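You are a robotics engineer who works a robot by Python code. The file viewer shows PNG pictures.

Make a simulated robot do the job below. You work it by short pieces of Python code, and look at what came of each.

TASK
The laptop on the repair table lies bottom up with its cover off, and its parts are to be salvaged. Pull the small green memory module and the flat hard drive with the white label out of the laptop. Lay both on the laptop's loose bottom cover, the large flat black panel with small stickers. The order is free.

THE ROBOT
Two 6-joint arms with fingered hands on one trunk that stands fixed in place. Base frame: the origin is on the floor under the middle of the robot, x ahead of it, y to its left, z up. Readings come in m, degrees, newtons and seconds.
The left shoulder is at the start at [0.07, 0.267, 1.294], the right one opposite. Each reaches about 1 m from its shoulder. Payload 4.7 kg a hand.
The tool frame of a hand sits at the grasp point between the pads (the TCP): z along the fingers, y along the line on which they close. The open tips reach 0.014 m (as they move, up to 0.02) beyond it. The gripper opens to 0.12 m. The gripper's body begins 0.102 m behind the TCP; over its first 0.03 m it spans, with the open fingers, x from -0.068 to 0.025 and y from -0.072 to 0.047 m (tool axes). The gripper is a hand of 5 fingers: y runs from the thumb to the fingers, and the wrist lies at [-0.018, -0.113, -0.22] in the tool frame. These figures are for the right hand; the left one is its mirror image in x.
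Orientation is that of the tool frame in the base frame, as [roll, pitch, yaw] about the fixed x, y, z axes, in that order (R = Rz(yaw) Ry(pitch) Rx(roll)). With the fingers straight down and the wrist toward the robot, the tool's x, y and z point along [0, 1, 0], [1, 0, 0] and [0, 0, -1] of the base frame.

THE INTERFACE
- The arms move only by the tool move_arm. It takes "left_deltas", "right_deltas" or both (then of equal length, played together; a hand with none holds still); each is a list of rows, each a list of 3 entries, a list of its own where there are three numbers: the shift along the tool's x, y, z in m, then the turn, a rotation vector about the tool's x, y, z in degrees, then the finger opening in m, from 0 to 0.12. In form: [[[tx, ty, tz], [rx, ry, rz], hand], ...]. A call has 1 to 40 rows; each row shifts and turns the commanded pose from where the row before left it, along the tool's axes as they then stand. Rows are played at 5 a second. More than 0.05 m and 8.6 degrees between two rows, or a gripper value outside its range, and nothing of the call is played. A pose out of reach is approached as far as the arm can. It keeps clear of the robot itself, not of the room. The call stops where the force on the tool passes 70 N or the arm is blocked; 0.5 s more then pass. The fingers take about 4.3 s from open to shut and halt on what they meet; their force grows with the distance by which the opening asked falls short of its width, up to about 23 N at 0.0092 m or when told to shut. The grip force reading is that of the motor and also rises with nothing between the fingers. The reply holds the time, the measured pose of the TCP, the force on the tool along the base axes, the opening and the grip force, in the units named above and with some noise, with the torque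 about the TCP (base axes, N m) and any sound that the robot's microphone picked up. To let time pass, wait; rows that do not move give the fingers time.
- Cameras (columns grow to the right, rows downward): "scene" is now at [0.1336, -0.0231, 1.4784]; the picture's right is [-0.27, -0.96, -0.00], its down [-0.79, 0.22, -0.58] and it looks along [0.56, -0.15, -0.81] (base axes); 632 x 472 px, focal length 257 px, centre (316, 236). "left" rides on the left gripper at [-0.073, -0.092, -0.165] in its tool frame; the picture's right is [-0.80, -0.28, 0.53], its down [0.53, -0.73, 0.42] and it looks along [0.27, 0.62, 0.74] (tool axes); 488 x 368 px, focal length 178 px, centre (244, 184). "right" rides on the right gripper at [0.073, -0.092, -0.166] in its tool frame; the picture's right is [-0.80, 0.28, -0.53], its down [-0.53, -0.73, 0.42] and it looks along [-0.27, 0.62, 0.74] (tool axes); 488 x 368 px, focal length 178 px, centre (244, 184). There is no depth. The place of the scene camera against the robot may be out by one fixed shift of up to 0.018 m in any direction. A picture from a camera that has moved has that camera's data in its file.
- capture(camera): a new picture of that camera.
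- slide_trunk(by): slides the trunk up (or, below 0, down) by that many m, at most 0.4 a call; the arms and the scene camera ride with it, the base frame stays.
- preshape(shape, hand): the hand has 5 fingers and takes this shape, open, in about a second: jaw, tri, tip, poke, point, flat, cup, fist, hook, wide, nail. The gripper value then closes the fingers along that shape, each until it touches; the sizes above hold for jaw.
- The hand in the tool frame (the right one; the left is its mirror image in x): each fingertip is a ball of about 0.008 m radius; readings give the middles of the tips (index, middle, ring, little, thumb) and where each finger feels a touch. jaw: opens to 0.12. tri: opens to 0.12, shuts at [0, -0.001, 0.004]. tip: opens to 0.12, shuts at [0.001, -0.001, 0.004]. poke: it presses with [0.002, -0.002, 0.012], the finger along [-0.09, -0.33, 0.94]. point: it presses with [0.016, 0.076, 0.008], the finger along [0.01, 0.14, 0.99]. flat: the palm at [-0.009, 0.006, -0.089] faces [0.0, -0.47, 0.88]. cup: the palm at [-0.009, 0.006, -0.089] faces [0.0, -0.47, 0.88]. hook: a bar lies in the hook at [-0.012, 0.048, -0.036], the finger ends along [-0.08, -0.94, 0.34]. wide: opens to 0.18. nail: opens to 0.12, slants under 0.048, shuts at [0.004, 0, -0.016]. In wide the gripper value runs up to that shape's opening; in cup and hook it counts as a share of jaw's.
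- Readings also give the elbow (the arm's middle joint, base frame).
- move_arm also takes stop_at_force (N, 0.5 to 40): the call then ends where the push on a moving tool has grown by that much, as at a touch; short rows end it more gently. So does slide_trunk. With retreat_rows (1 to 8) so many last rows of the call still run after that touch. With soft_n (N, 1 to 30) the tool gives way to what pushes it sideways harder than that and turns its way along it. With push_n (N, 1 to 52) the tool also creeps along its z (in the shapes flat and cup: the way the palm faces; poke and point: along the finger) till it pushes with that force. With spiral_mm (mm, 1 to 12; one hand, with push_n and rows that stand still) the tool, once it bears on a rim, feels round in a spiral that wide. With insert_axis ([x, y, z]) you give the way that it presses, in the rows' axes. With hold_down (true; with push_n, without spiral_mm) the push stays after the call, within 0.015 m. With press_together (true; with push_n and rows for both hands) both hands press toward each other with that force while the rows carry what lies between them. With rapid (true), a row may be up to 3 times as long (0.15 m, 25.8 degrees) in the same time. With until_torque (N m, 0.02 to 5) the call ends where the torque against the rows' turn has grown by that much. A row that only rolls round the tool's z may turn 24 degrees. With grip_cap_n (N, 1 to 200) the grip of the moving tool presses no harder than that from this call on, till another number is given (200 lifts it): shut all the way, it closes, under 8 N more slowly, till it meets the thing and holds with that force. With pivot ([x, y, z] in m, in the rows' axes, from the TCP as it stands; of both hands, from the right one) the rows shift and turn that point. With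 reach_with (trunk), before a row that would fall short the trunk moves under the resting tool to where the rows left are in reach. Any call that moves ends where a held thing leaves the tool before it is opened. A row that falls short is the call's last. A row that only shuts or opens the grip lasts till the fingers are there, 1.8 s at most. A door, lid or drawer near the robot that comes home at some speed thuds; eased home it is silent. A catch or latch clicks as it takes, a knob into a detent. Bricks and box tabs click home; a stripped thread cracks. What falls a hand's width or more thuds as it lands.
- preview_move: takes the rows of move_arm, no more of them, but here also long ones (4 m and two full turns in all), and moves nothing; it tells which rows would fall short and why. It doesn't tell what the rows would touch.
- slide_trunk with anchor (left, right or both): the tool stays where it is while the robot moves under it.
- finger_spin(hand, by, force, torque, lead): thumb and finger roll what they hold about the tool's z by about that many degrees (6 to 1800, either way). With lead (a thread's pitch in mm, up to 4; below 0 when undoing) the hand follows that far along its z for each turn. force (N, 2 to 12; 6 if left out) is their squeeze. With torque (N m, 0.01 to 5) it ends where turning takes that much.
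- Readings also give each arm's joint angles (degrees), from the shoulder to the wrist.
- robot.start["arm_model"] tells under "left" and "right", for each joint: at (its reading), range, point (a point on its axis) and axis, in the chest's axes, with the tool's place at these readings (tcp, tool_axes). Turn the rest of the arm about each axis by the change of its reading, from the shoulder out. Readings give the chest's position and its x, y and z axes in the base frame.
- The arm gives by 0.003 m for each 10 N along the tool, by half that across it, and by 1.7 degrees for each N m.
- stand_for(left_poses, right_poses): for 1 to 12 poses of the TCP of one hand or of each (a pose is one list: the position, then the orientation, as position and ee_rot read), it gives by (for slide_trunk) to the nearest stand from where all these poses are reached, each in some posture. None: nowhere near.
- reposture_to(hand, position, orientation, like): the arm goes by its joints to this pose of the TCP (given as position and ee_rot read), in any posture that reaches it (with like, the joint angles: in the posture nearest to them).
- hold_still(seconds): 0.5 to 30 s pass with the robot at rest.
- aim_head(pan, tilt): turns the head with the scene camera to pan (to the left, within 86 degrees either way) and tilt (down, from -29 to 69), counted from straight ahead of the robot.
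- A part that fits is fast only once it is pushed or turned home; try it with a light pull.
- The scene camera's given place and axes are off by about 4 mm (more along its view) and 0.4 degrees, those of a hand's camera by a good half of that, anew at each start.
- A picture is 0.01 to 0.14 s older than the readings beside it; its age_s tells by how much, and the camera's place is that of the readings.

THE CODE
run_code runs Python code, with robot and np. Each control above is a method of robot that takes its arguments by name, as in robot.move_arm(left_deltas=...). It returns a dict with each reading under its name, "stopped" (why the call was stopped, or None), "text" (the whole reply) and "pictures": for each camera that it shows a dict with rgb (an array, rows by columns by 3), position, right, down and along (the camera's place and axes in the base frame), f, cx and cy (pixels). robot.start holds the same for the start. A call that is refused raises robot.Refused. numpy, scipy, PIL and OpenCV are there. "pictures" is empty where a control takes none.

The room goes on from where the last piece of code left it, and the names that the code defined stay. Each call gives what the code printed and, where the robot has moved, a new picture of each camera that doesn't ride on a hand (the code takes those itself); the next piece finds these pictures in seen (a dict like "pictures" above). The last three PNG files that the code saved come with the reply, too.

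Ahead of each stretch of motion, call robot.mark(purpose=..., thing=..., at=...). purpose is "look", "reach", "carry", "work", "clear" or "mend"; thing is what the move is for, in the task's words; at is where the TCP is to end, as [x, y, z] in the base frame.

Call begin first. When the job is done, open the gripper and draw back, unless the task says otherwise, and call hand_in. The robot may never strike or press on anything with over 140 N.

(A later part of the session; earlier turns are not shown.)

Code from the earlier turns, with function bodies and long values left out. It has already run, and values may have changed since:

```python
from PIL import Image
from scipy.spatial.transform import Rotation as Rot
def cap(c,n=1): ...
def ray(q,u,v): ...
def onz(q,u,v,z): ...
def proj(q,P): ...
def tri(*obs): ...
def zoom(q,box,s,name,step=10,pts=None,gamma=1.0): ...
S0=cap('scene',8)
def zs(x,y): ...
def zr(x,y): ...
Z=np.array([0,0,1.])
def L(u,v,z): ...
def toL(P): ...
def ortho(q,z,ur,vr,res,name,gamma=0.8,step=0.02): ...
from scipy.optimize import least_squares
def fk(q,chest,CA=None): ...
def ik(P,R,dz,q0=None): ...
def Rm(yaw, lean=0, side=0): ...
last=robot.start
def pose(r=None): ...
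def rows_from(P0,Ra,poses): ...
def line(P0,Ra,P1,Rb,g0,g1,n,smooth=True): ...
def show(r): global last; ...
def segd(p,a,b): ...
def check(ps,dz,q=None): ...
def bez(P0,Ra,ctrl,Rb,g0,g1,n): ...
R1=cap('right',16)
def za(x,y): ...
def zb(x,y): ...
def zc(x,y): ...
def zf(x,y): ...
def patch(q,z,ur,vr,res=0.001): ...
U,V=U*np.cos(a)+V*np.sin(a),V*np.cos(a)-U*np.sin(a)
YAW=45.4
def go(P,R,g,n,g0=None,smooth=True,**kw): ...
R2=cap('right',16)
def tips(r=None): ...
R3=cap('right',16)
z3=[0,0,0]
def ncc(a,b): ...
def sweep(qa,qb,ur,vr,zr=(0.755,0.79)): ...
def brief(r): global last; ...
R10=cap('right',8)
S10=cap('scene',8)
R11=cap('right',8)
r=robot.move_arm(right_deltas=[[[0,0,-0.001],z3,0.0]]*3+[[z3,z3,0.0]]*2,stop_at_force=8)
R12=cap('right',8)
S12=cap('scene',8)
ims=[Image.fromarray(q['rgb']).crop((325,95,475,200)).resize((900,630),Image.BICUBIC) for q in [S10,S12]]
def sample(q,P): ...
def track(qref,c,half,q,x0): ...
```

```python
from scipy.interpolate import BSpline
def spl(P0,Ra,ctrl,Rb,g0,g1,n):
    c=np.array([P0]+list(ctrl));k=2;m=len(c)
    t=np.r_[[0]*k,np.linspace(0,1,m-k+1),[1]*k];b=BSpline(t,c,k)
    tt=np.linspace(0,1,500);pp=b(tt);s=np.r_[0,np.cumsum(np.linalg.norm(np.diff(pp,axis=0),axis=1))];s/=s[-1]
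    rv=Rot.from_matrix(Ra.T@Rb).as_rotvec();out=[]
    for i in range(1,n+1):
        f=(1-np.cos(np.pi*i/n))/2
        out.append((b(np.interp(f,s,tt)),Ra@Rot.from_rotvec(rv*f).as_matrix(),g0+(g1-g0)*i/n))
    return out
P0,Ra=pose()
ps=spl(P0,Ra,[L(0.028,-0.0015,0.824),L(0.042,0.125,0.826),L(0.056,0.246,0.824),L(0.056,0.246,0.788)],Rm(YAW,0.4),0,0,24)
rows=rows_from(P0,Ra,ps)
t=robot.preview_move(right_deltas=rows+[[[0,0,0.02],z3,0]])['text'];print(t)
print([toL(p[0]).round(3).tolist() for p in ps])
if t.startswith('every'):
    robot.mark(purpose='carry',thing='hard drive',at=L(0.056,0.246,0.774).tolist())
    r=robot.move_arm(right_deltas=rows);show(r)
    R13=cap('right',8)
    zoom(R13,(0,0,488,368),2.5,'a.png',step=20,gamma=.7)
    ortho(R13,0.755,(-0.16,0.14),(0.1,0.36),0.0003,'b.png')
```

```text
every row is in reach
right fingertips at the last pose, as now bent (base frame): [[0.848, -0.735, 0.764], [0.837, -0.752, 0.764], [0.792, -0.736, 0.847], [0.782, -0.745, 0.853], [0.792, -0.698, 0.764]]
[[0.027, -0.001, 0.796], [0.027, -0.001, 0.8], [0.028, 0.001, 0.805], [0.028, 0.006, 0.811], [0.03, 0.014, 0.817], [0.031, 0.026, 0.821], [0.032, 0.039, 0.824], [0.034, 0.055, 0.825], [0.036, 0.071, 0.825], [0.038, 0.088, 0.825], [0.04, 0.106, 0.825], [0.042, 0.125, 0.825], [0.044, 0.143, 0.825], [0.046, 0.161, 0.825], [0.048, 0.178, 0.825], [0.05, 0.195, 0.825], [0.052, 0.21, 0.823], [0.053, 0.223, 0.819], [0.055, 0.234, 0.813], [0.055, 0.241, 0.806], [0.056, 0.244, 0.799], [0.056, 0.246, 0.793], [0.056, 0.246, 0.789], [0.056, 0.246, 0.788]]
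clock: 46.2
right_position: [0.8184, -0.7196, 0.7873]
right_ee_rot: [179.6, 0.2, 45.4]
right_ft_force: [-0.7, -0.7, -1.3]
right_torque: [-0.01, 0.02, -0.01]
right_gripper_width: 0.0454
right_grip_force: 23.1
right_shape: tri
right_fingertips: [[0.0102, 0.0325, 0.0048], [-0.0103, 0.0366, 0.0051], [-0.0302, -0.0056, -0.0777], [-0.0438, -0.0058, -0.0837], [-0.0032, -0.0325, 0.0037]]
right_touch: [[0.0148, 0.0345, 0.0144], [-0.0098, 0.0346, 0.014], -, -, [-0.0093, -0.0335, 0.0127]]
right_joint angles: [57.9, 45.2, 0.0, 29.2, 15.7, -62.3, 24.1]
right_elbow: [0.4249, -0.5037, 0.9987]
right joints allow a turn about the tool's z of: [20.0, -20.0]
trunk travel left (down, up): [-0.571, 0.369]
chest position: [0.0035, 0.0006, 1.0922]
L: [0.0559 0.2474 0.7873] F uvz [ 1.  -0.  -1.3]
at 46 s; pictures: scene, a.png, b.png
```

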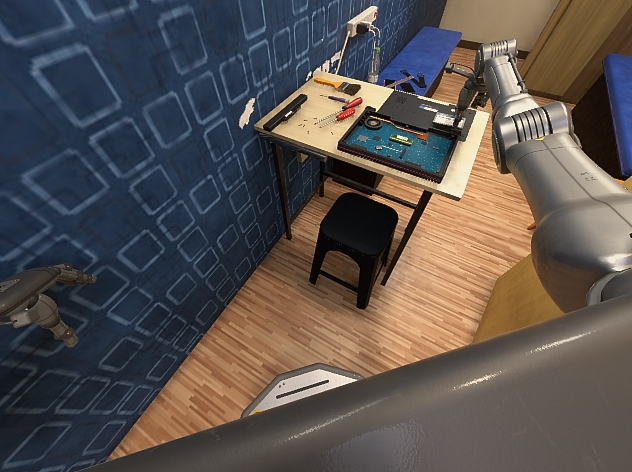

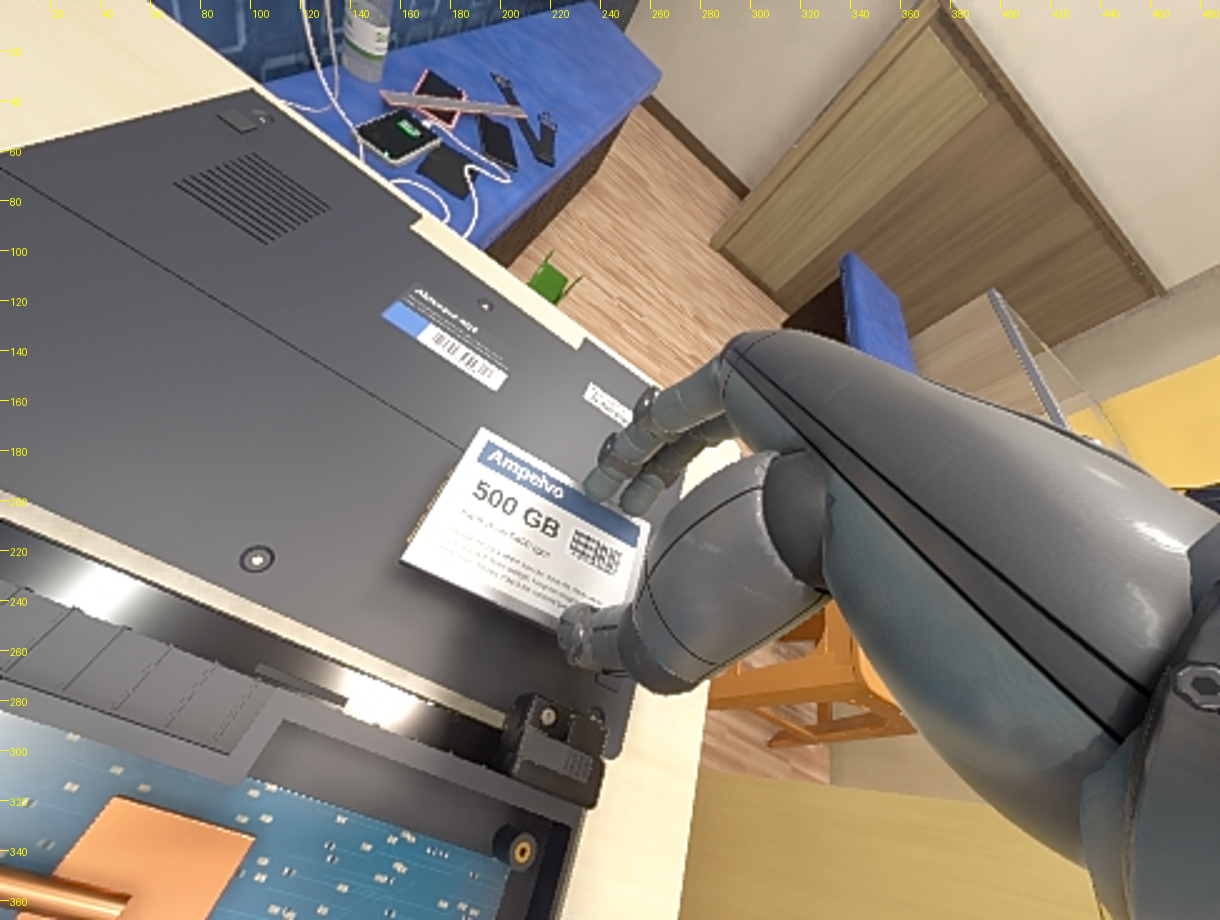

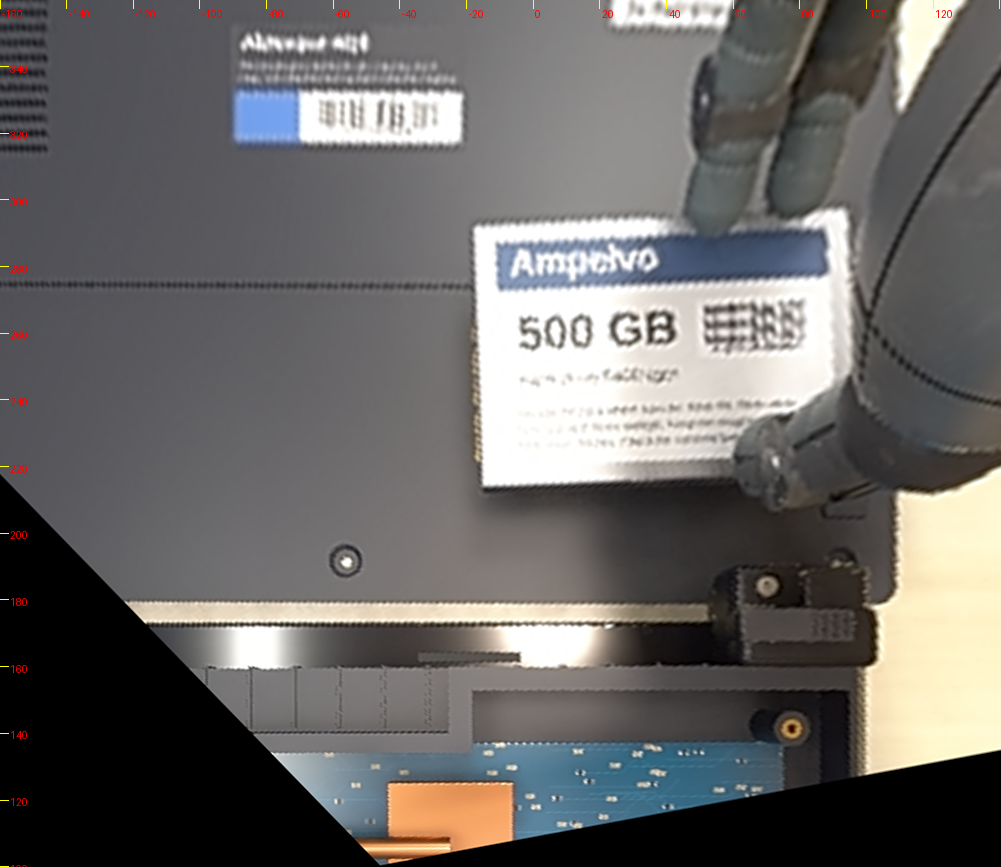

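```python
rows=[[[0,0.001,0.003],z3,0.0]]*3+[[[0,0,0.0015],z3,0.0]]*7
r=robot.move_arm(right_deltas=rows,stop_at_force=3);brief(r)
R14=cap('right',8)
ortho(R14,0.762,(-0.16,0.14),(0.1,0.36),0.0003,'b.png')
print(track(R2,(0.002,0.0,0.775),(0.044,0.024),R14,[31,249,-13,0,0,2]))
```

```text
48.4 L [0.0571 0.2502 0.7718] [179.5, 0.0, 45.4] F [-0.8 -0.8  2.1] T [ 0.07  0.11 -0.01] w 0.0454 g 22.9 [[0.014, 0.0337, 0.0139], [-0.0099, 0.0368, 0.0137], None, None, [-0.0094, -0.0336, 0.0127]] None []
(array([ 32.5, 251.2, -16.7,  -0.5,  -0.9,   2.2]), np.float64(0.93))
at 48 s; pictures: scene, b.png
```

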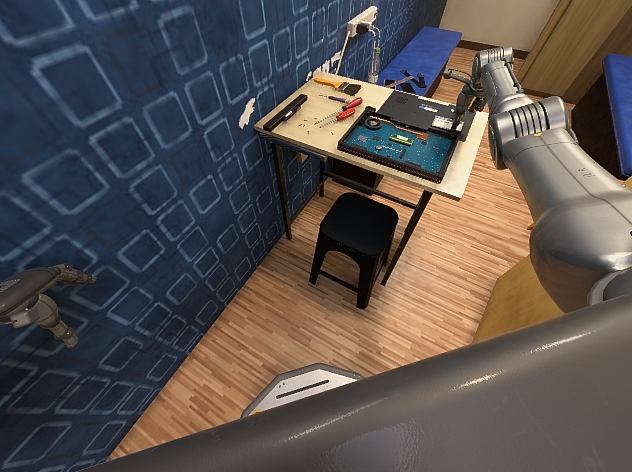

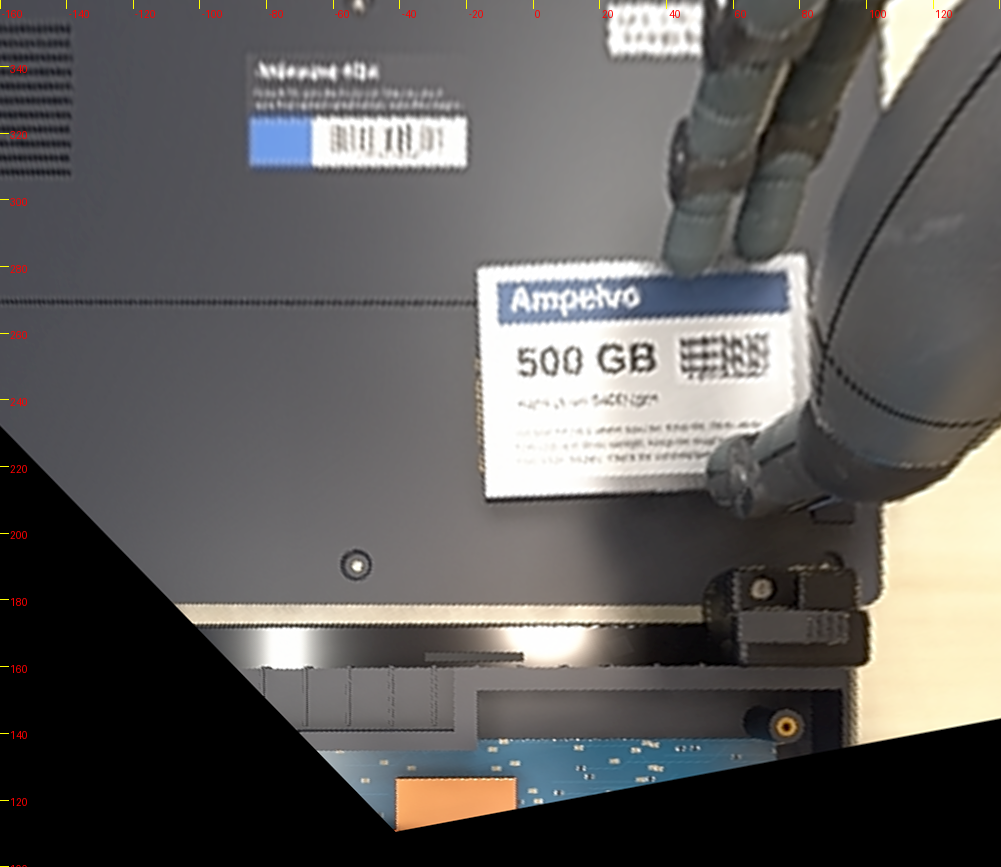

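```python
robot.mark(purpose='clear',thing='hard drive',at=L(0.057,0.25,0.80).tolist())
r=robot.move_arm(right_deltas=[[z3,z3,0.068]]);brief(r)
P0,Ra=pose()
HR=L(-0.075,0.060,0.815)
ps=spl(P0,Ra,[L(0.057,0.25,0.828),L(-0.02,0.14,0.828),HR],Rm(YAW),0.068,0.11,18)
rows=rows_from(P0,Ra,ps)
t=robot.preview_move(right_deltas=rows)['text'];print(t)
print([toL(p[0]).round(3).tolist() for p in ps])
if t.startswith('every') and r['right_grip_force']<2:
    robot.mark(purpose='reach',thing='memory module',at=HR.tolist())
    r=robot.move_arm(right_deltas=rows);brief(r)
    r=robot.preshape(shape='nail',hand='right');show(r)
    R15=cap('right',12)
    zoom(R15,(0,0,488,368),2.5,'a.png',step=20,gamma=.8,pts=tips())
    ortho(R15,0.773,(-0.16,0.0),(0.0,0.14),0.00016,'b.png',step=0.01)
```

```text
49.7 L [0.0568 0.2498 0.7692] [179.6, 0.1, 45.4] F [-0.2 -0.8 -0.3] T [0.   0.01 0.02] w 0.0691 g 0.2 None None []
every row is in reach
right fingertips at the last pose, as now bent (base frame): [[0.815, -0.517, 0.81], [0.801, -0.531, 0.81], [0.75, -0.509, 0.88], [0.739, -0.517, 0.888], [0.746, -0.463, 0.811]]
[[0.057, 0.25, 0.771], [0.057, 0.25, 0.777], [0.056, 0.248, 0.787], [0.053, 0.245, 0.8], [0.048, 0.237, 0.813], [0.038, 0.224, 0.822], [0.027, 0.207, 0.827], [0.014, 0.188, 0.828], [0.001, 0.169, 0.827], [-0.013, 0.15, 0.826], [-0.025, 0.132, 0.825], [-0.037, 0.115, 0.823], [-0.048, 0.099, 0.821], [-0.057, 0.086, 0.819], [-0.065, 0.075, 0.817], [-0.07, 0.067, 0.816], [-0.074, 0.062, 0.815], [-0.075, 0.06, 0.815]]
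54.5 L [-0.0759  0.0591  0.8135] [179.6, 0.1, 45.4] F [0.2 0.5 0.7] T [ 0.04  0.01 -0.02] w 0.1094 g 0.1 None None []
clock: 55.4
right_position: [0.7771, -0.4936, 0.8137]
right_ee_rot: [179.6, 0.1, 45.4]
right_ft_force: [-0.1, 0.9, 0.3]
right_torque: [0.01, 0.04, -0.01]
right_gripper_width: 0.1097
right_grip_force: 0.0
right_shape: nail
right_fingertips: [[-0.0004, 0.0684, 0.0029], [-0.0096, -0.0049, -0.0538], [-0.0304, -0.0088, -0.0648], [-0.043, -0.0102, -0.0727], [-0.0006, -0.0682, 0.0017]]
right_joint angles: [44.3, 32.5, 0.0, 80.9, 4.6, -98.8, 42.3]
right_elbow: [0.395, -0.4504, 0.8765]
trunk travel left (down, up): [-0.571, 0.369]
chest position: [0.0028, 0.0019, 1.0938]
L: [-0.0759  0.0593  0.8137] F uvz [-0.6 -0.7  0.3]
at 57 s; pictures: scene, a.png, b.png
```

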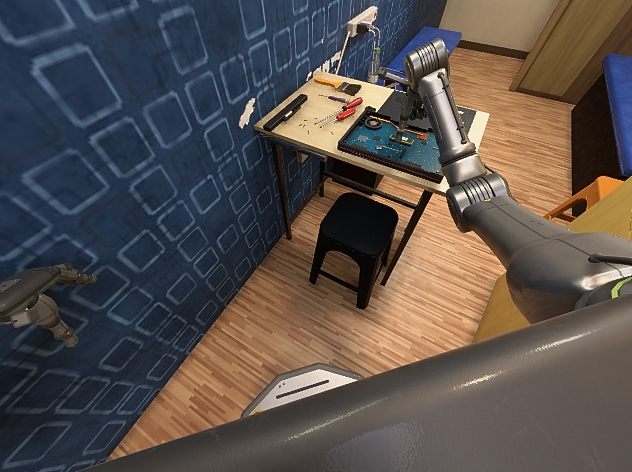

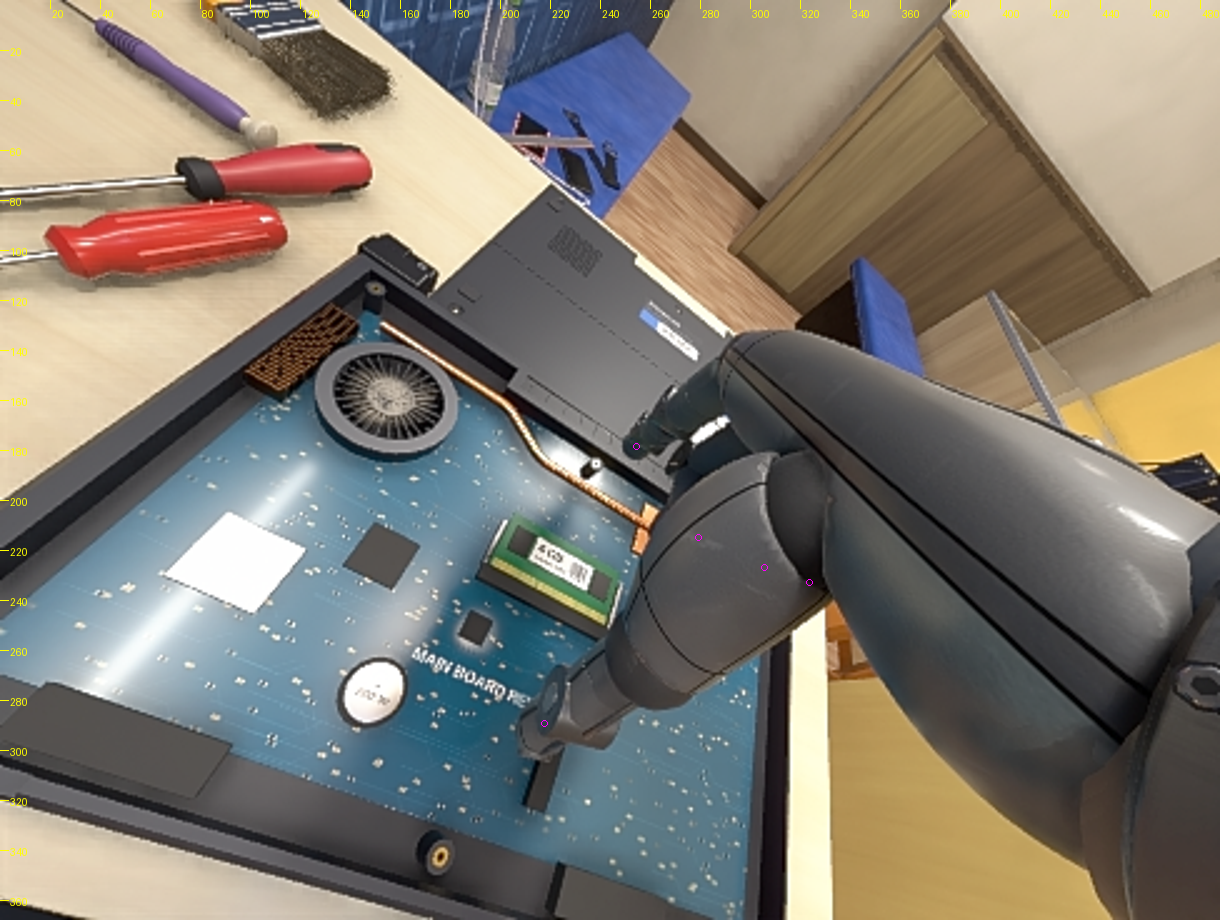

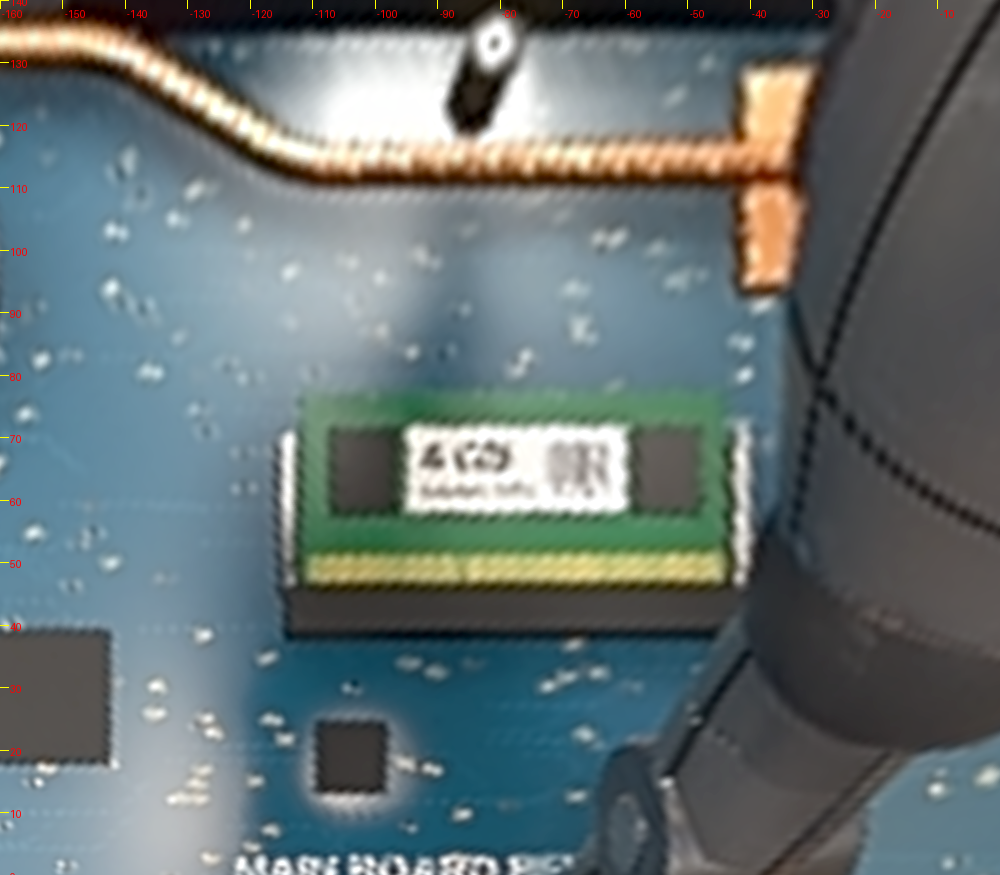

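```python
ims=[]
for q in [R15,R10,R1]:
    ortho(q,0.772,(-0.125,-0.03),(0.028,0.082),0.0001,'t.png',step=0.005,gamma=.6);ims.append(np.array(Image.open('t.png')))
Image.fromarray(np.vstack(ims[:2])).save('a.png')
import matplotlib;matplotlib.use('Agg')
```

```text
Traceback (most recent call last):
  File "code33", line 6, in <module>
    import matplotlib;matplotlib.use('Agg')
    ^^^^^^^^^^^^^^^^^
ModuleNotFoundError: No module named 'matplotlib'
at 57 s; pictures: t.png, a.png
```

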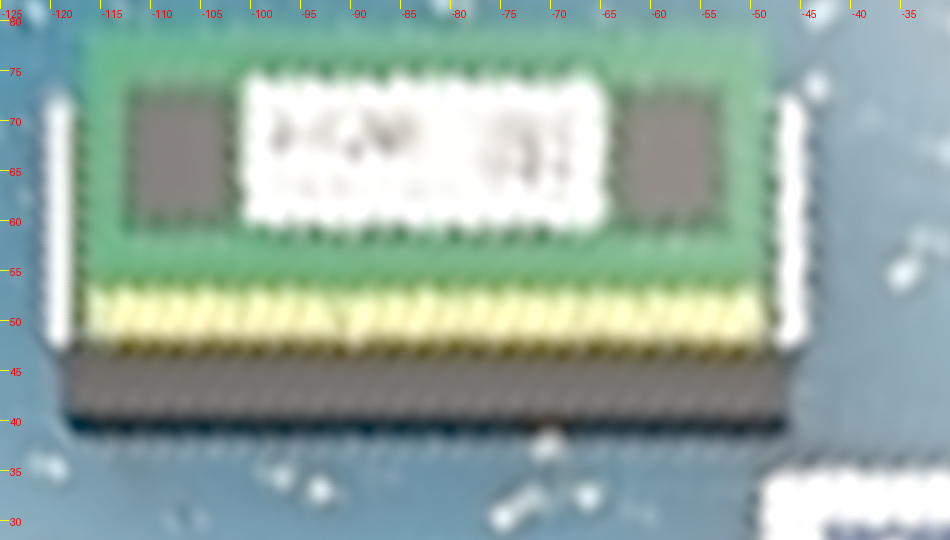

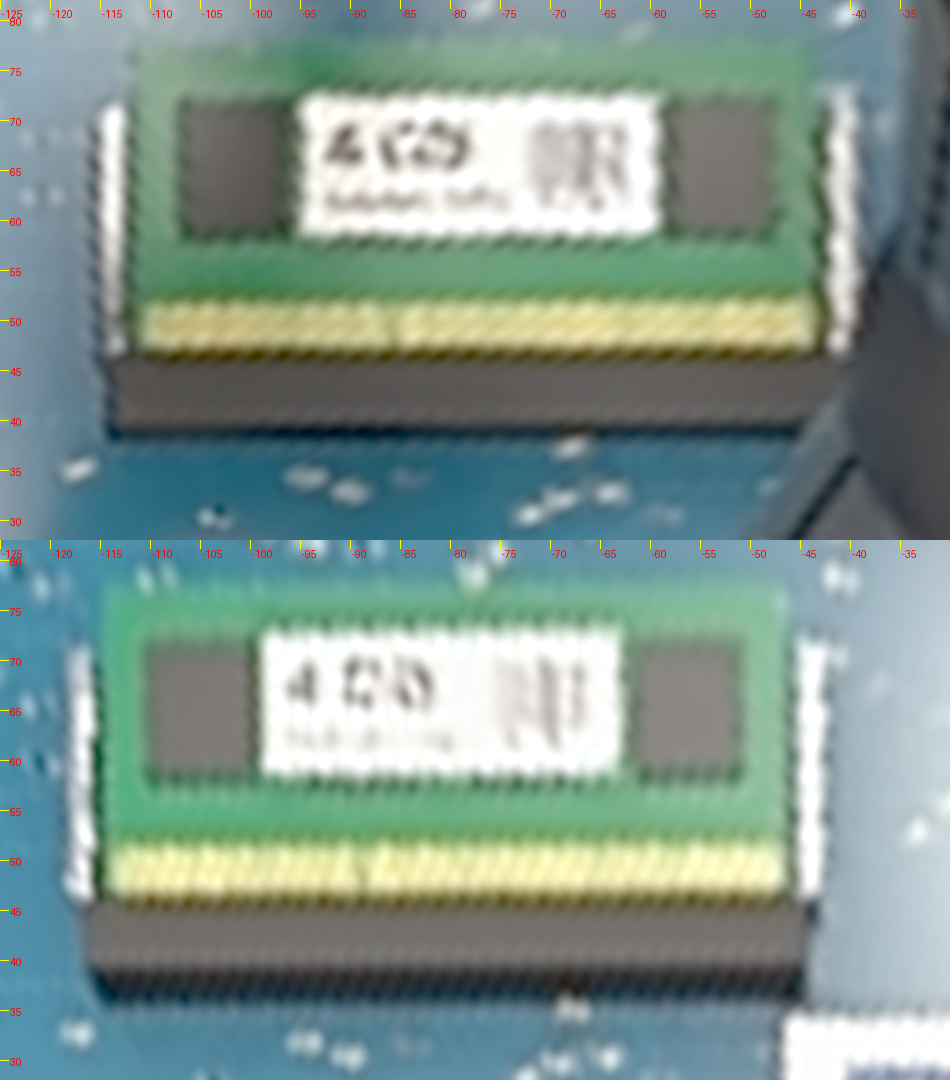

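```python
from scipy.ndimage import gaussian_filter1d
from scipy.signal import find_peaks
def edges(q,z,ur,vr,axis):
    a=patch(q,z,ur,vr,0.0001).mean(0 if axis=='u' else 1)
    g=np.linalg.norm(gaussian_filter1d(a,3,axis=0,order=1),axis=1)
    pk,_=find_peaks(g,height=1.2,distance=8);o=ur[0] if axis=='u' else vr[0]
    return [(round((o+p*1e-4)*1000,1),round(float(g[p]),1)) for p in pk.tolist()]
for nm,q in [('R15',R15),('R10',R10),('R11',R11)]:
    print(nm,toL(q['position']))
    print(' gold ',edges(q,0.772,(-0.122,-0.036),(0.047,0.0495),'u'))
    print(' label',edges(q,0.772,(-0.122,-0.036),(0.0695,0.071),'u'))
    print(' far  ',edges(q,0.772,(-0.122,-0.036),(0.074,0.076),'u'))
    print(' slot ',edges(q,0.772,(-0.122,-0.036),(0.0405,0.0445),'u'))
    print(' chip ',edges(q,0.772,(-0.122,-0.085),(0.015,0.021),'u'))
    print(' v    ',edges(q,0.772,(-0.092,-0.064),(0.03,0.085),'v'))
def shift(qa,qb,z,ur,vr):
    best=[]
    for du in np.arange(-0.007,0.007,0.0001):
        for dv in np.arange(-0.004,0.004,0.0002):
            a=patch(qa,z,ur,vr,0.0005);b=patch(qb,z,(ur[0]+du,ur[1]+du),(vr[0]+dv,vr[1]+dv),0.0005)
            h=min(a.shape[0],b.shape[0]);w=min(a.shape[1],b.shape[1])
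            best.append((ncc(a[:h,:w],b[:h,:w]),du*1000,dv*1000))
    return np.round(max(best),2)
for k,(ur,vr) in {'text':((-0.12,-0.075),(-0.008,0.006)),'board':((-0.105,-0.06),(0.026,0.036)),'label':((-0.108,-0.05),(0.056,0.074))}.items():
    print(k,shift(R15,R10,0.772,ur,vr))
```

```text
R15 [-0.1478 -0.0326  0.9775]
 gold  [(-115.8, 5.5), (-114.3, 8.6), (-112.7, 10.5), (-110.9, 8.4), (-108.2, 1.5), (-107.1, 2.4), (-105.7, 2.9), (-104.2, 3.0), (-102.5, 1.7), (-98.1, 1.3), (-96.7, 1.2), (-95.2, 2.5), (-92.5, 1.7), (-89.7, 1.3), (-86.5, 5.3), (-84.9, 7.4), (-83.1, 4.1), (-81.6, 2.0), (-80.3, 2.3), (-79.0, 1.2), (-73.8, 1.2), (-70.7, 2.2), (-67.8, 1.6), (-66.7, 1.4), (-63.7, 3.6), (-61.9, 1.8), (-55.0, 1.3), (-53.7, 2.0), (-50.7, 1.6), (-49.1, 1.9), (-47.6, 1.6), (-45.6, 1.6), (-43.8, 12.6), (-42.0, 16.5), (-40.2, 15.8)]
 label [(-116.5, 2.2), (-114.6, 18.1), (-112.7, 23.4), (-111.0, 5.7), (-107.6, 6.0), (-97.8, 1.5), (-94.7, 20.5), (-92.9, 2.4), (-90.9, 5.4), (-89.2, 5.0), (-87.6, 1.5), (-86.4, 1.5), (-84.9, 5.8), (-83.6, 8.2), (-82.0, 9.4), (-80.5, 8.2), (-79.0, 2.4), (-77.9, 2.8), (-71.0, 3.9), (-69.5, 3.3), (-67.7, 4.3), (-66.0, 2.8), (-62.4, 3.2), (-59.5, 20.0), (-57.6, 2.3), (-47.3, 2.3), (-43.4, 3.5), (-41.5, 16.2), (-39.5, 14.1), (-37.5, 5.0)]
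 far   [(-112.2, 3.0), (-95.5, 1.3), (-42.9, 1.2)]
 slot  [(-114.7, 6.5), (-113.2, 2.3), (-40.6, 1.9)]
 chip  [(-121.1, 2.3), (-117.9, 3.9), (-111.2, 4.9), (-109.5, 12.0), (-107.8, 1.4), (-99.6, 1.3), (-97.9, 11.1), (-95.3, 2.2), (-93.4, 6.5), (-92.0, 3.6), (-89.2, 4.5)]
 v     [(33.3, 2.3), (36.4, 1.7), (38.0, 6.0), (39.7, 4.8), (45.7, 2.8), (47.5, 16.4), (49.1, 2.1), (50.2, 1.5), (51.7, 11.2), (53.4, 1.9), (56.9, 2.9), (58.7, 21.8), (61.0, 8.9), (62.7, 5.4), (65.3, 6.8), (67.0, 3.0), (68.2, 1.5), (69.8, 9.4), (72.3, 18.3), (74.4, 2.1), (78.1, 1.4), (80.2, 1.4)]
R10 [-0.0441 -0.0948  0.951 ]
 gold  [(-119.9, 1.9), (-118.4, 13.4), (-117.4, 13.6), (-116.0, 33.5), (-114.3, 15.7), (-112.2, 2.7), (-111.2, 2.9), (-110.3, 1.4), (-109.3, 2.8), (-107.5, 1.5), (-106.4, 4.3), (-105.2, 4.4), (-103.8, 1.2), (-102.7, 5.1), (-101.5, 2.5), (-100.6, 1.8), (-98.7, 2.2), (-97.7, 2.9), (-96.7, 1.6), (-95.8, 1.6), (-94.8, 1.2), (-93.0, 3.3), (-91.8, 4.5), (-89.5, 8.2), (-88.1, 11.1), (-86.8, 1.7), (-85.2, 3.3), (-84.0, 2.8), (-82.9, 2.3), (-81.9, 1.7), (-80.9, 1.3), (-80.0, 1.3), (-79.0, 3.9), (-77.9, 3.5), (-76.7, 1.5), (-74.9, 2.0), (-73.7, 2.8), (-71.7, 1.4), (-70.8, 1.4), (-69.8, 1.7), (-67.7, 1.5), (-66.6, 4.0), (-65.2, 2.0), (-63.5, 1.7), (-62.5, 2.6), (-61.2, 2.4), (-59.3, 1.2), (-58.2, 2.5), (-57.0, 3.6), (-55.9, 2.4), (-54.8, 2.1), (-51.7, 2.5), (-50.6, 2.6), (-48.4, 2.2), (-46.8, 15.4), (-44.9, 23.7), (-43.1, 18.6), (-41.5, 1.8), (-39.5, 1.2)]
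 label [(-118.1, 8.6), (-116.1, 14.3), (-114.7, 3.7), (-113.6, 1.4), (-110.8, 4.5), (-109.5, 1.4), (-100.5, 4.6), (-98.8, 26.3), (-94.8, 6.4), (-93.6, 5.8), (-90.4, 12.7), (-89.0, 8.0), (-88.0, 1.9), (-87.0, 9.1), (-85.7, 9.2), (-84.6, 2.3), (-82.7, 6.2), (-75.9, 2.7), (-72.7, 1.8), (-71.4, 7.9), (-70.0, 6.5), (-67.7, 3.0), (-66.6, 3.3), (-63.2, 21.8), (-52.3, 1.2), (-50.6, 5.4), (-46.8, 5.8), (-45.2, 19.6), (-42.6, 12.6), (-41.4, 2.3), (-40.3, 6.1), (-37.1, 1.2)]
 far   [(-120.4, 1.5), (-116.1, 2.0), (-114.7, 2.8), (-80.3, 1.3), (-77.7, 1.9), (-76.8, 1.3), (-74.9, 1.6), (-71.7, 1.4), (-70.5, 1.7), (-69.1, 1.3), (-67.3, 1.5), (-66.1, 1.9), (-64.7, 1.3), (-63.6, 1.7), (-47.6, 3.2), (-46.2, 3.2)]
 slot  [(-116.9, 3.8), (-45.3, 1.6), (-43.3, 6.8)]
 chip  [(-115.6, 4.9), (-114.2, 2.7), (-112.5, 3.1), (-111.3, 1.9), (-110.1, 7.6), (-99.2, 2.0), (-98.1, 7.4), (-96.1, 5.2), (-94.0, 4.3), (-92.3, 1.2), (-90.4, 1.7)]
 v     [(31.1, 2.9), (33.8, 1.7), (35.7, 7.5), (39.5, 5.6), (44.9, 2.8), (47.0, 16.1), (51.4, 11.9), (53.4, 2.1), (56.6, 3.7), (58.7, 18.5), (61.1, 3.0), (65.4, 3.2), (66.9, 1.5), (68.2, 1.7), (70.1, 5.4), (72.8, 15.2), (75.4, 2.3), (77.9, 1.5)]
R11 [-0.0446 -0.094   0.9527]
 gold  [(-118.9, 1.5), (-117.4, 10.9), (-116.1, 13.1), (-113.7, 5.7), (-112.4, 4.7), (-111.2, 3.4), (-108.6, 3.1), (-107.5, 1.8), (-105.0, 2.7), (-103.9, 2.4), (-102.8, 2.6), (-101.8, 1.9), (-100.9, 1.7), (-99.9, 1.5), (-98.9, 2.9), (-97.9, 2.6), (-96.2, 1.7), (-95.1, 2.8), (-94.0, 2.0), (-92.1, 1.6), (-91.2, 2.0), (-90.2, 2.2), (-89.0, 3.0), (-86.3, 2.1), (-85.1, 2.6), (-84.1, 2.0), (-83.1, 1.4), (-81.1, 2.6), (-80.1, 2.5), (-78.1, 1.4), (-77.1, 2.3), (-76.0, 2.2), (-74.9, 1.3), (-73.9, 1.5), (-72.9, 1.9), (-71.8, 1.3), (-69.8, 1.7), (-68.8, 2.1), (-66.6, 1.7), (-65.6, 1.4), (-63.5, 1.8), (-62.4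, 3.2), (-61.3, 2.1), (-59.5, 1.9), (-58.2, 3.4), (-57.1, 1.4), (-54.9, 1.5), (-53.9, 2.1), (-52.8, 1.3), (-50.6, 1.3), (-49.6, 1.8), (-48.3, 1.4), (-47.0, 3.0), (-44.5, 4.5), (-43.4, 1.3), (-42.2, 6.1)]
 label [(-119.3, 2.4), (-117.7, 11.6), (-115.6, 21.0), (-114.2, 8.2), (-112.9, 1.3), (-111.3, 1.9), (-110.1, 5.2), (-108.9, 1.7), (-99.8, 2.5), (-97.9, 21.4), (-95.6, 9.9), (-94.4, 15.3), (-93.1, 25.1), (-90.1, 17.5), (-88.9, 14.9), (-87.5, 7.8), (-86.5, 5.4), (-84.6, 5.3), (-83.5, 10.4), (-82.4, 13.3), (-81.0, 13.8), (-74.4, 4.0), (-72.7, 2.6), (-71.4, 3.0), (-69.9, 9.1), (-68.1, 14.1), (-66.8, 9.6), (-65.4, 9.0), (-61.7, 19.3), (-59.7, 2.8), (-50.8, 1.7), (-49.4, 7.0), (-45.4, 3.1), (-43.8, 19.7), (-41.8, 17.4), (-39.3, 2.8), (-37.3, 3.0)]
 far   [(-116.8, 2.1), (-115.7, 3.0), (-114.3, 2.3), (-111.5, 1.2), (-110.3, 3.4), (-109.0, 1.8), (-107.0, 1.6), (-105.9, 2.3), (-104.8, 1.3), (-103.0, 1.9), (-101.8, 2.3), (-99.8, 2.7), (-97.8, 17.0), (-96.4, 4.5), (-95.3, 3.7), (-94.3, 1.6), (-93.5, 2.8), (-92.4, 4.2), (-91.2, 3.7), (-90.1, 1.6), (-89.3, 2.9), (-88.1, 3.3), (-86.9, 3.1), (-85.9, 1.6), (-85.1, 2.9), (-83.9, 3.2), (-82.6, 3.1), (-81.7, 1.7), (-80.8, 2.7), (-79.7, 3.9), (-78.4, 3.2), (-76.7, 4.5), (-74.9, 5.4), (-73.6, 5.7), (-72.4, 4.2), (-70.6, 3.7), (-69.2, 5.1), (-68.0, 3.8), (-67.0, 1.4), (-66.1, 4.1), (-64.8, 5.2), (-63.6, 5.4), (-62.2, 16.4), (-58.6, 1.4), (-50.8, 1.9), (-49.3, 5.8), (-45.0, 2.4), (-43.0, 3.4), (-40.3, 2.2), (-39.3, 1.6)]
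 slot  [(-116.1, 4.5), (-44.6, 1.3), (-42.8, 10.5)]
 chip  [(-120.3, 2.5), (-117.6, 2.2), (-112.8, 1.4), (-109.6, 7.1), (-97.6, 6.2), (-95.6, 3.4), (-94.8, 3.1), (-93.2, 7.5), (-91.9, 6.4), (-90.7, 2.2), (-88.6, 4.1)]
 v     [(33.4, 2.2), (36.0, 2.0), (37.9, 7.9), (41.8, 5.8), (47.3, 2.9), (49.4, 16.7), (53.8, 12.2), (55.9, 2.2), (59.1, 3.7), (61.2, 18.5), (63.7, 2.1), (68.1, 3.2), (69.7, 1.8), (71.0, 2.1), (72.7, 5.6), (75.5, 15.2), (78.2, 2.3), (80.7, 1.6), (83.0, 1.3)]
text [ 0.98 -0.2  -2.4 ]
board [ 0.93 -0.2  -2.4 ]
label [ 0.97 -3.7   0.2 ]
at 57 s; pictures: none, as the robot has not moved
```

```python
robot.mark(purpose='reach',thing='memory module',at=L(-0.075,0.062,0.765).tolist())
go(L(-0.075,0.062,0.793),Rm(YAW,-2),0.036,12,g0=0.11)
R16=cap('right',12);S16=cap('scene',12)
print([toL(t) for t in tips()])
zoom(R16,(170,150,300,280),8,'a.png',step=10,gamma=.6,pts=tips())
zoom(S16,(370,100,440,160),13,'b.png',step=10,gamma=.7,pts=tips())
```

```text
clock: 61.2
right_position: [0.7773, -0.4963, 0.7938]
right_ee_rot: [-177.8, 0.3, 45.4]
right_ft_force: [0.0, 0.2, 0.5]
right_torque: [0.0, 0.0, -0.01]
right_gripper_width: 0.0357
right_grip_force: 0.1
right_shape: nail
right_fingertips: [[0.0019, 0.0257, -0.0146], [-0.0101, -0.0046, -0.0552], [-0.0292, -0.0081, -0.0661], [-0.0432, -0.0104, -0.0736], [0.0016, -0.0279, -0.0167]]
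right_joint angles: [44.2, 32.5, 0.0, 77.6, 6.3, -97.4, 42.2]
right_elbow: [0.3938, -0.4521, 0.8747]
right joints allow a turn about the tool's z of: [70.0, -110.0]
trunk travel left (down, up): [-0.571, 0.369]
chest position: [0.0028, 0.0019, 1.0938]
L: [-0.0741  0.0613  0.7938] F uvz [-0.1 -0.1  0.5]
[array([-0.0761,  0.0875,  0.8074]), array([-0.0643,  0.0588,  0.8492]), array([-0.0453,  0.0558,  0.8603]), array([-0.0313,  0.0538,  0.868 ]), array([-0.0758,  0.0341,  0.8116])]
at 61 s; pictures: scene, a.png, b.png
```

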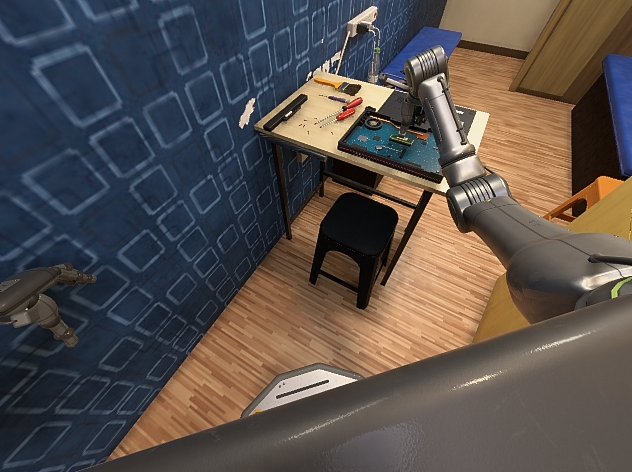

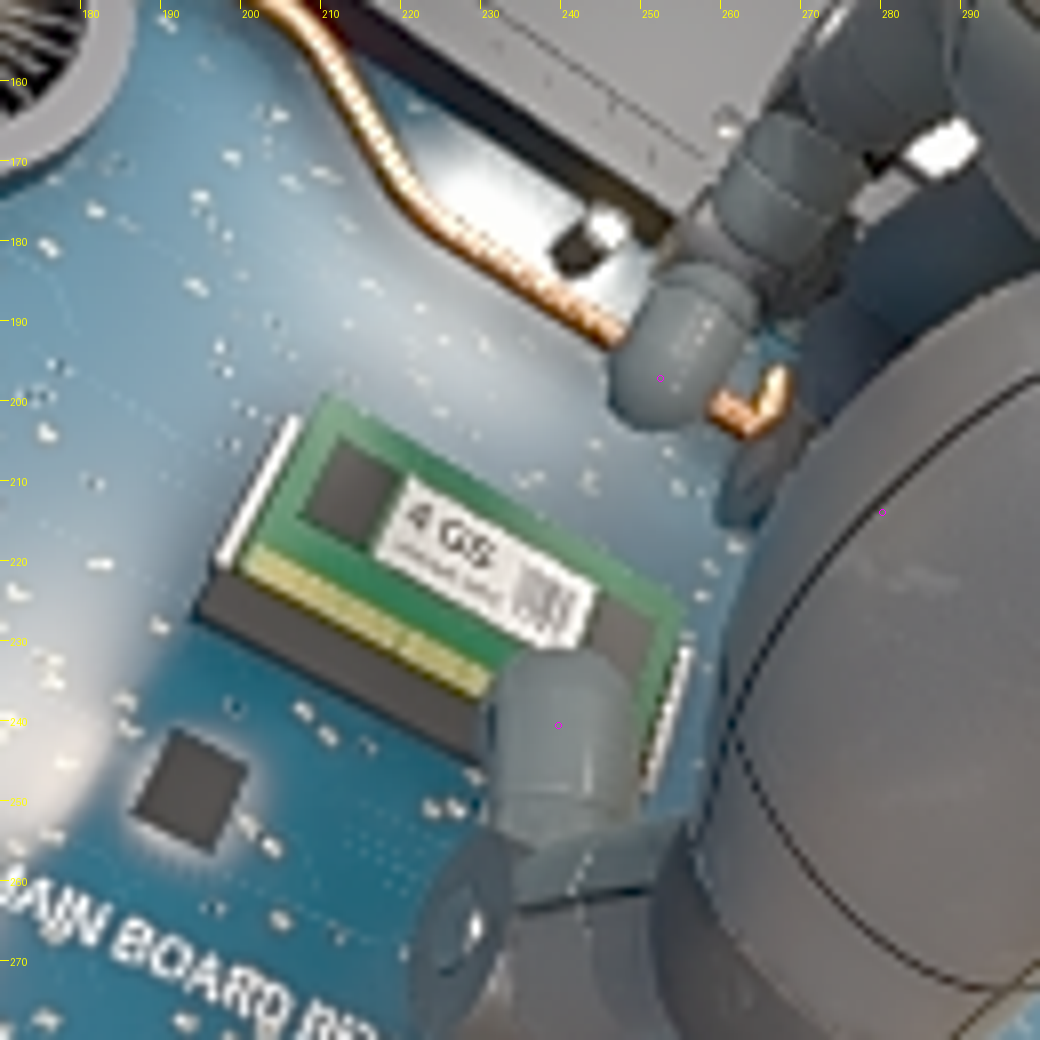

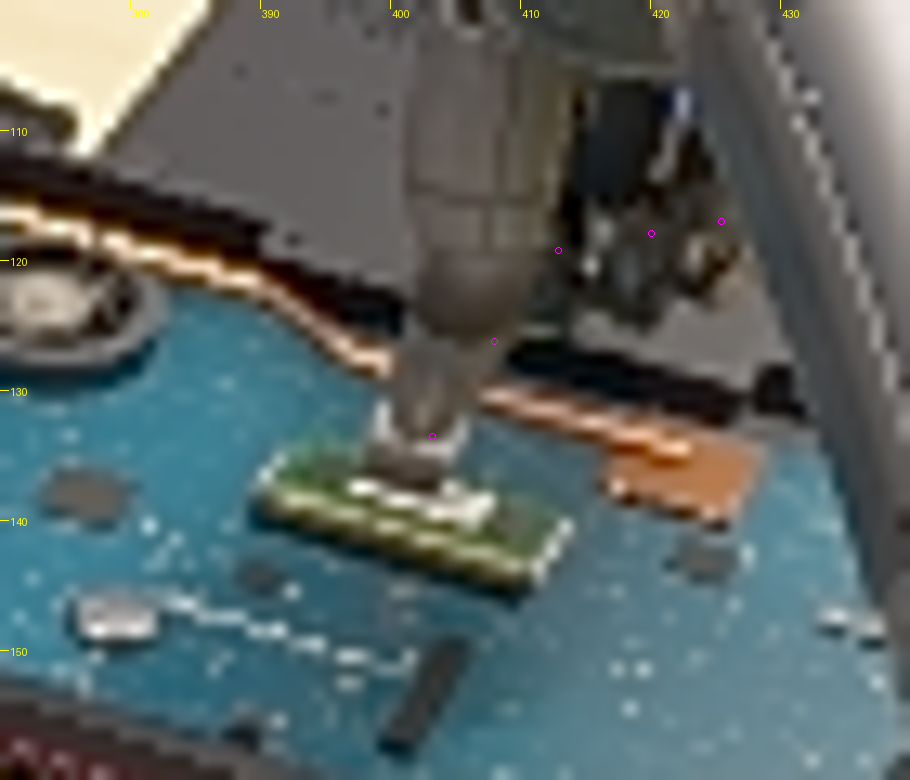

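```python
print(edges(R16,0.772,(-0.108,-0.097),(0.03,0.085),'v'));print(edges(R16,0.772,(-0.122,-0.036),(0.059,0.060),'u'))
P0,Ra=pose();Rg=Rm(YAW,-3)
ps=line(P0,Ra,L(-0.0762,0.0625,0.770),Rg,0.036,0.031,6)+[(L(-0.0762,0.0625,z),Rg,0.031) for z in np.arange(0.769,0.7575,-0.001)]
r=robot.move_arm(right_deltas=rows_from(P0,Ra,ps),stop_at_force=2.5);brief(r);print(last['right_fingertips'])
def touches():
    P,R=pose();return [toL(P+R@np.array(t)) for t in (last.get('right_touch') or []) if t is not None]
print(touches(),[toL(t) for t in tips()])
R17=cap('right',12)
zoom(R17,(170,150,300,280),8,'a.png',step=10,gamma=.6,pts=tips()+[L(*t) for t in touches()])
print(edges(R17,0.772,(-0.108,-0.097),(0.03,0.085),'v'))
```

```text
[(37.4, 4.2), (39.0, 3.7), (45.2, 2.8), (46.9, 15.3), (48.5, 2.4), (49.7, 1.8), (51.1, 11.0), (52.7, 1.8), (55.7, 1.4), (57.3, 4.9), (58.8, 1.7), (71.9, 4.5), (77.4, 5.4)]
[(-119.7, 1.5), (-116.0, 6.4), (-114.3, 25.8), (-112.5, 27.4), (-110.7, 7.2), (-108.3, 1.5), (-106.7, 6.6), (-105.1, 1.3), (-93.9, 15.1), (-92.2, 2.1), (-90.7, 3.5), (-89.5, 2.0), (-88.2, 1.7), (-87.1, 2.2), (-86.0, 4.1), (-84.5, 2.8), (-83.4, 2.4), (-82.0, 2.3), (-80.7, 3.2), (-79.6, 2.4), (-78.1, 2.3), (-76.9, 2.6), (-75.6, 4.1), (-74.3, 4.8), (-73.0, 2.4), (-70.4, 4.6), (-69.2, 4.0), (-67.7, 4.9), (-66.5, 4.3), (-65.2, 4.1), (-63.4, 13.0), (-58.9, 1.7), (-47.3, 1.8), (-42.6, 5.2), (-40.9, 21.0), (-38.9, 17.3), (-37.0, 1.3)]
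64.7 L [-0.0777  0.0618  0.7657] [-177.3, -0.6, 45.4] F [ 0.4 -0.2  0.6] T [ 0.02 -0.04  0.03] w 0.0312 g 0.1 [None, None, None, None, [-0.0026, -0.0182, -0.0074]] stopped in row 15 (right hand): the force on the tool changed by as much as was asked; the commanded pose now lies on the row's line, as far along as the tool got []
[[0.0028, 0.0252, -0.0151], [-0.011, -0.0037, -0.0558], [-0.0292, -0.0081, -0.0661], [-0.0436, -0.0099, -0.0733], [0.0026, -0.0252, -0.0156]]
[array([-0.075 ,  0.044 ,  0.7739])] [array([-0.0804,  0.0877,  0.7796]), array([-0.0661,  0.0608,  0.8215]), array([-0.0478,  0.0569,  0.8318]), array([-0.0334,  0.0554,  0.8389]), array([-0.0801,  0.0374,  0.7825])]
[(30.8, 1.7), (37.7, 3.8), (39.6, 3.9), (45.9, 3.0), (47.5, 15.2), (49.0, 2.8), (50.3, 2.1), (51.7, 11.1), (53.2, 1.8), (56.5, 1.3), (57.9, 5.3), (59.4, 1.5), (72.7, 6.3), (74.3, 1.5), (77.5, 2.0), (83.1, 1.6)]
at 65 s; pictures: scene, a.png
```

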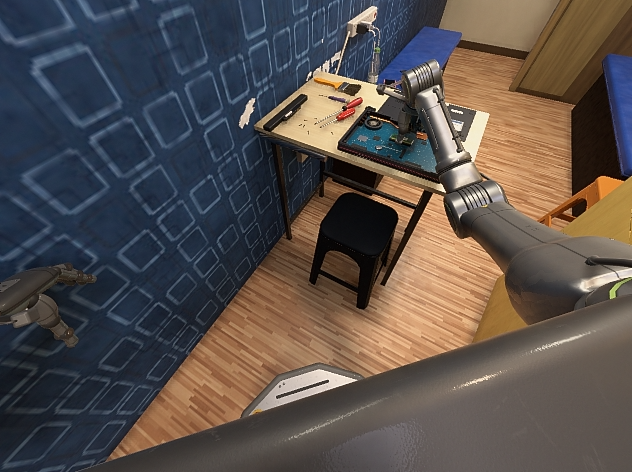

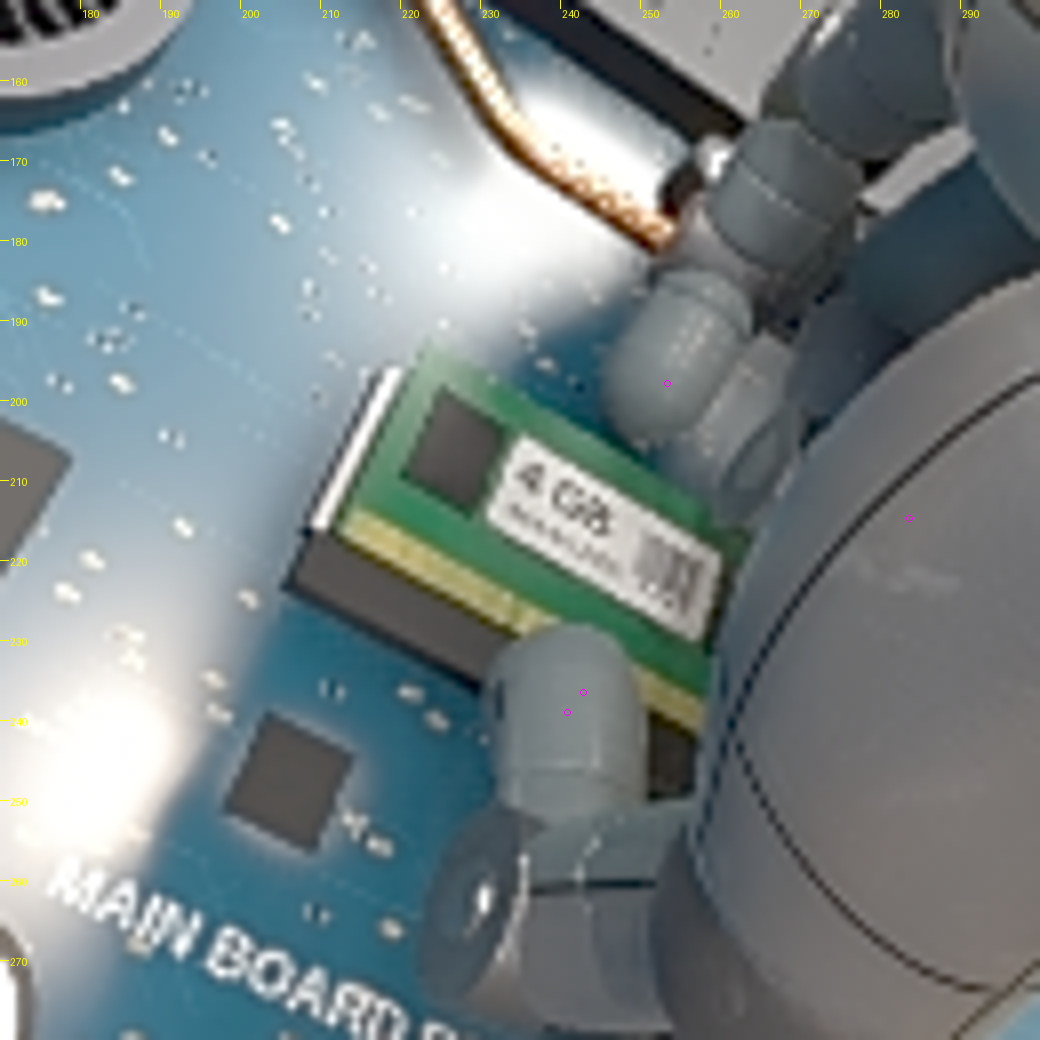

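```python
r=robot.move_arm(right_deltas=[[[0,-0.0004,0],[0.3,0,0],0.031],[[0,-0.0004,0],[0.3,0,0],0.031],[z3,z3,0.031],[z3,z3,0.019],[z3,z3,0.019],[z3,z3,0.019]],push_n=3);brief(r);print(last['right_fingertips'])
print(touches(),[toL(t) for t in tips()])
R18=cap('right',12)
zoom(R18,(170,150,300,280),8,'a.png',step=10,gamma=.6,pts=tips()+[L(*t) for t in touches()])
print(edges(R18,0.772,(-0.108,-0.097),(0.03,0.085),'v'))
```

```text
67.1 L [-0.0782  0.062   0.7652] [-176.2, -0.5, 45.4] F [-1.2 -0.5  2.3] T [-0.03 -0.03  0.01] w 0.0239 g 12.4 [[-0.0016, 0.0147, -0.0073], None, None, None, [-0.0021, -0.0167, -0.0076]] None []
[[0.0029, 0.0205, -0.0153], [-0.0099, -0.0031, -0.0687], [-0.0306, -0.0072, -0.0767], [-0.0439, -0.0073, -0.0827], [0.0019, -0.0217, -0.0176]]
[array([-0.0765,  0.0771,  0.7715]), array([-0.076 ,  0.0458,  0.7739])] [array([-0.0809,  0.0834,  0.7791]), array([-0.0677,  0.0634,  0.8339]), array([-0.0469,  0.0599,  0.8419]), array([-0.0335,  0.0602,  0.8478]), array([-0.0799,  0.0415,  0.7842])]
[(37.7, 3.4), (39.4, 3.4), (45.8, 3.1), (47.3, 15.5), (48.8, 2.6), (50.1, 2.0), (51.5, 11.1), (52.9, 1.7), (57.6, 4.5), (59.2, 1.2), (72.2, 6.1), (73.9, 1.6), (77.7, 1.5), (82.4, 1.4), (84.2, 1.2)]
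at 67 s; pictures: scene, a.png
```

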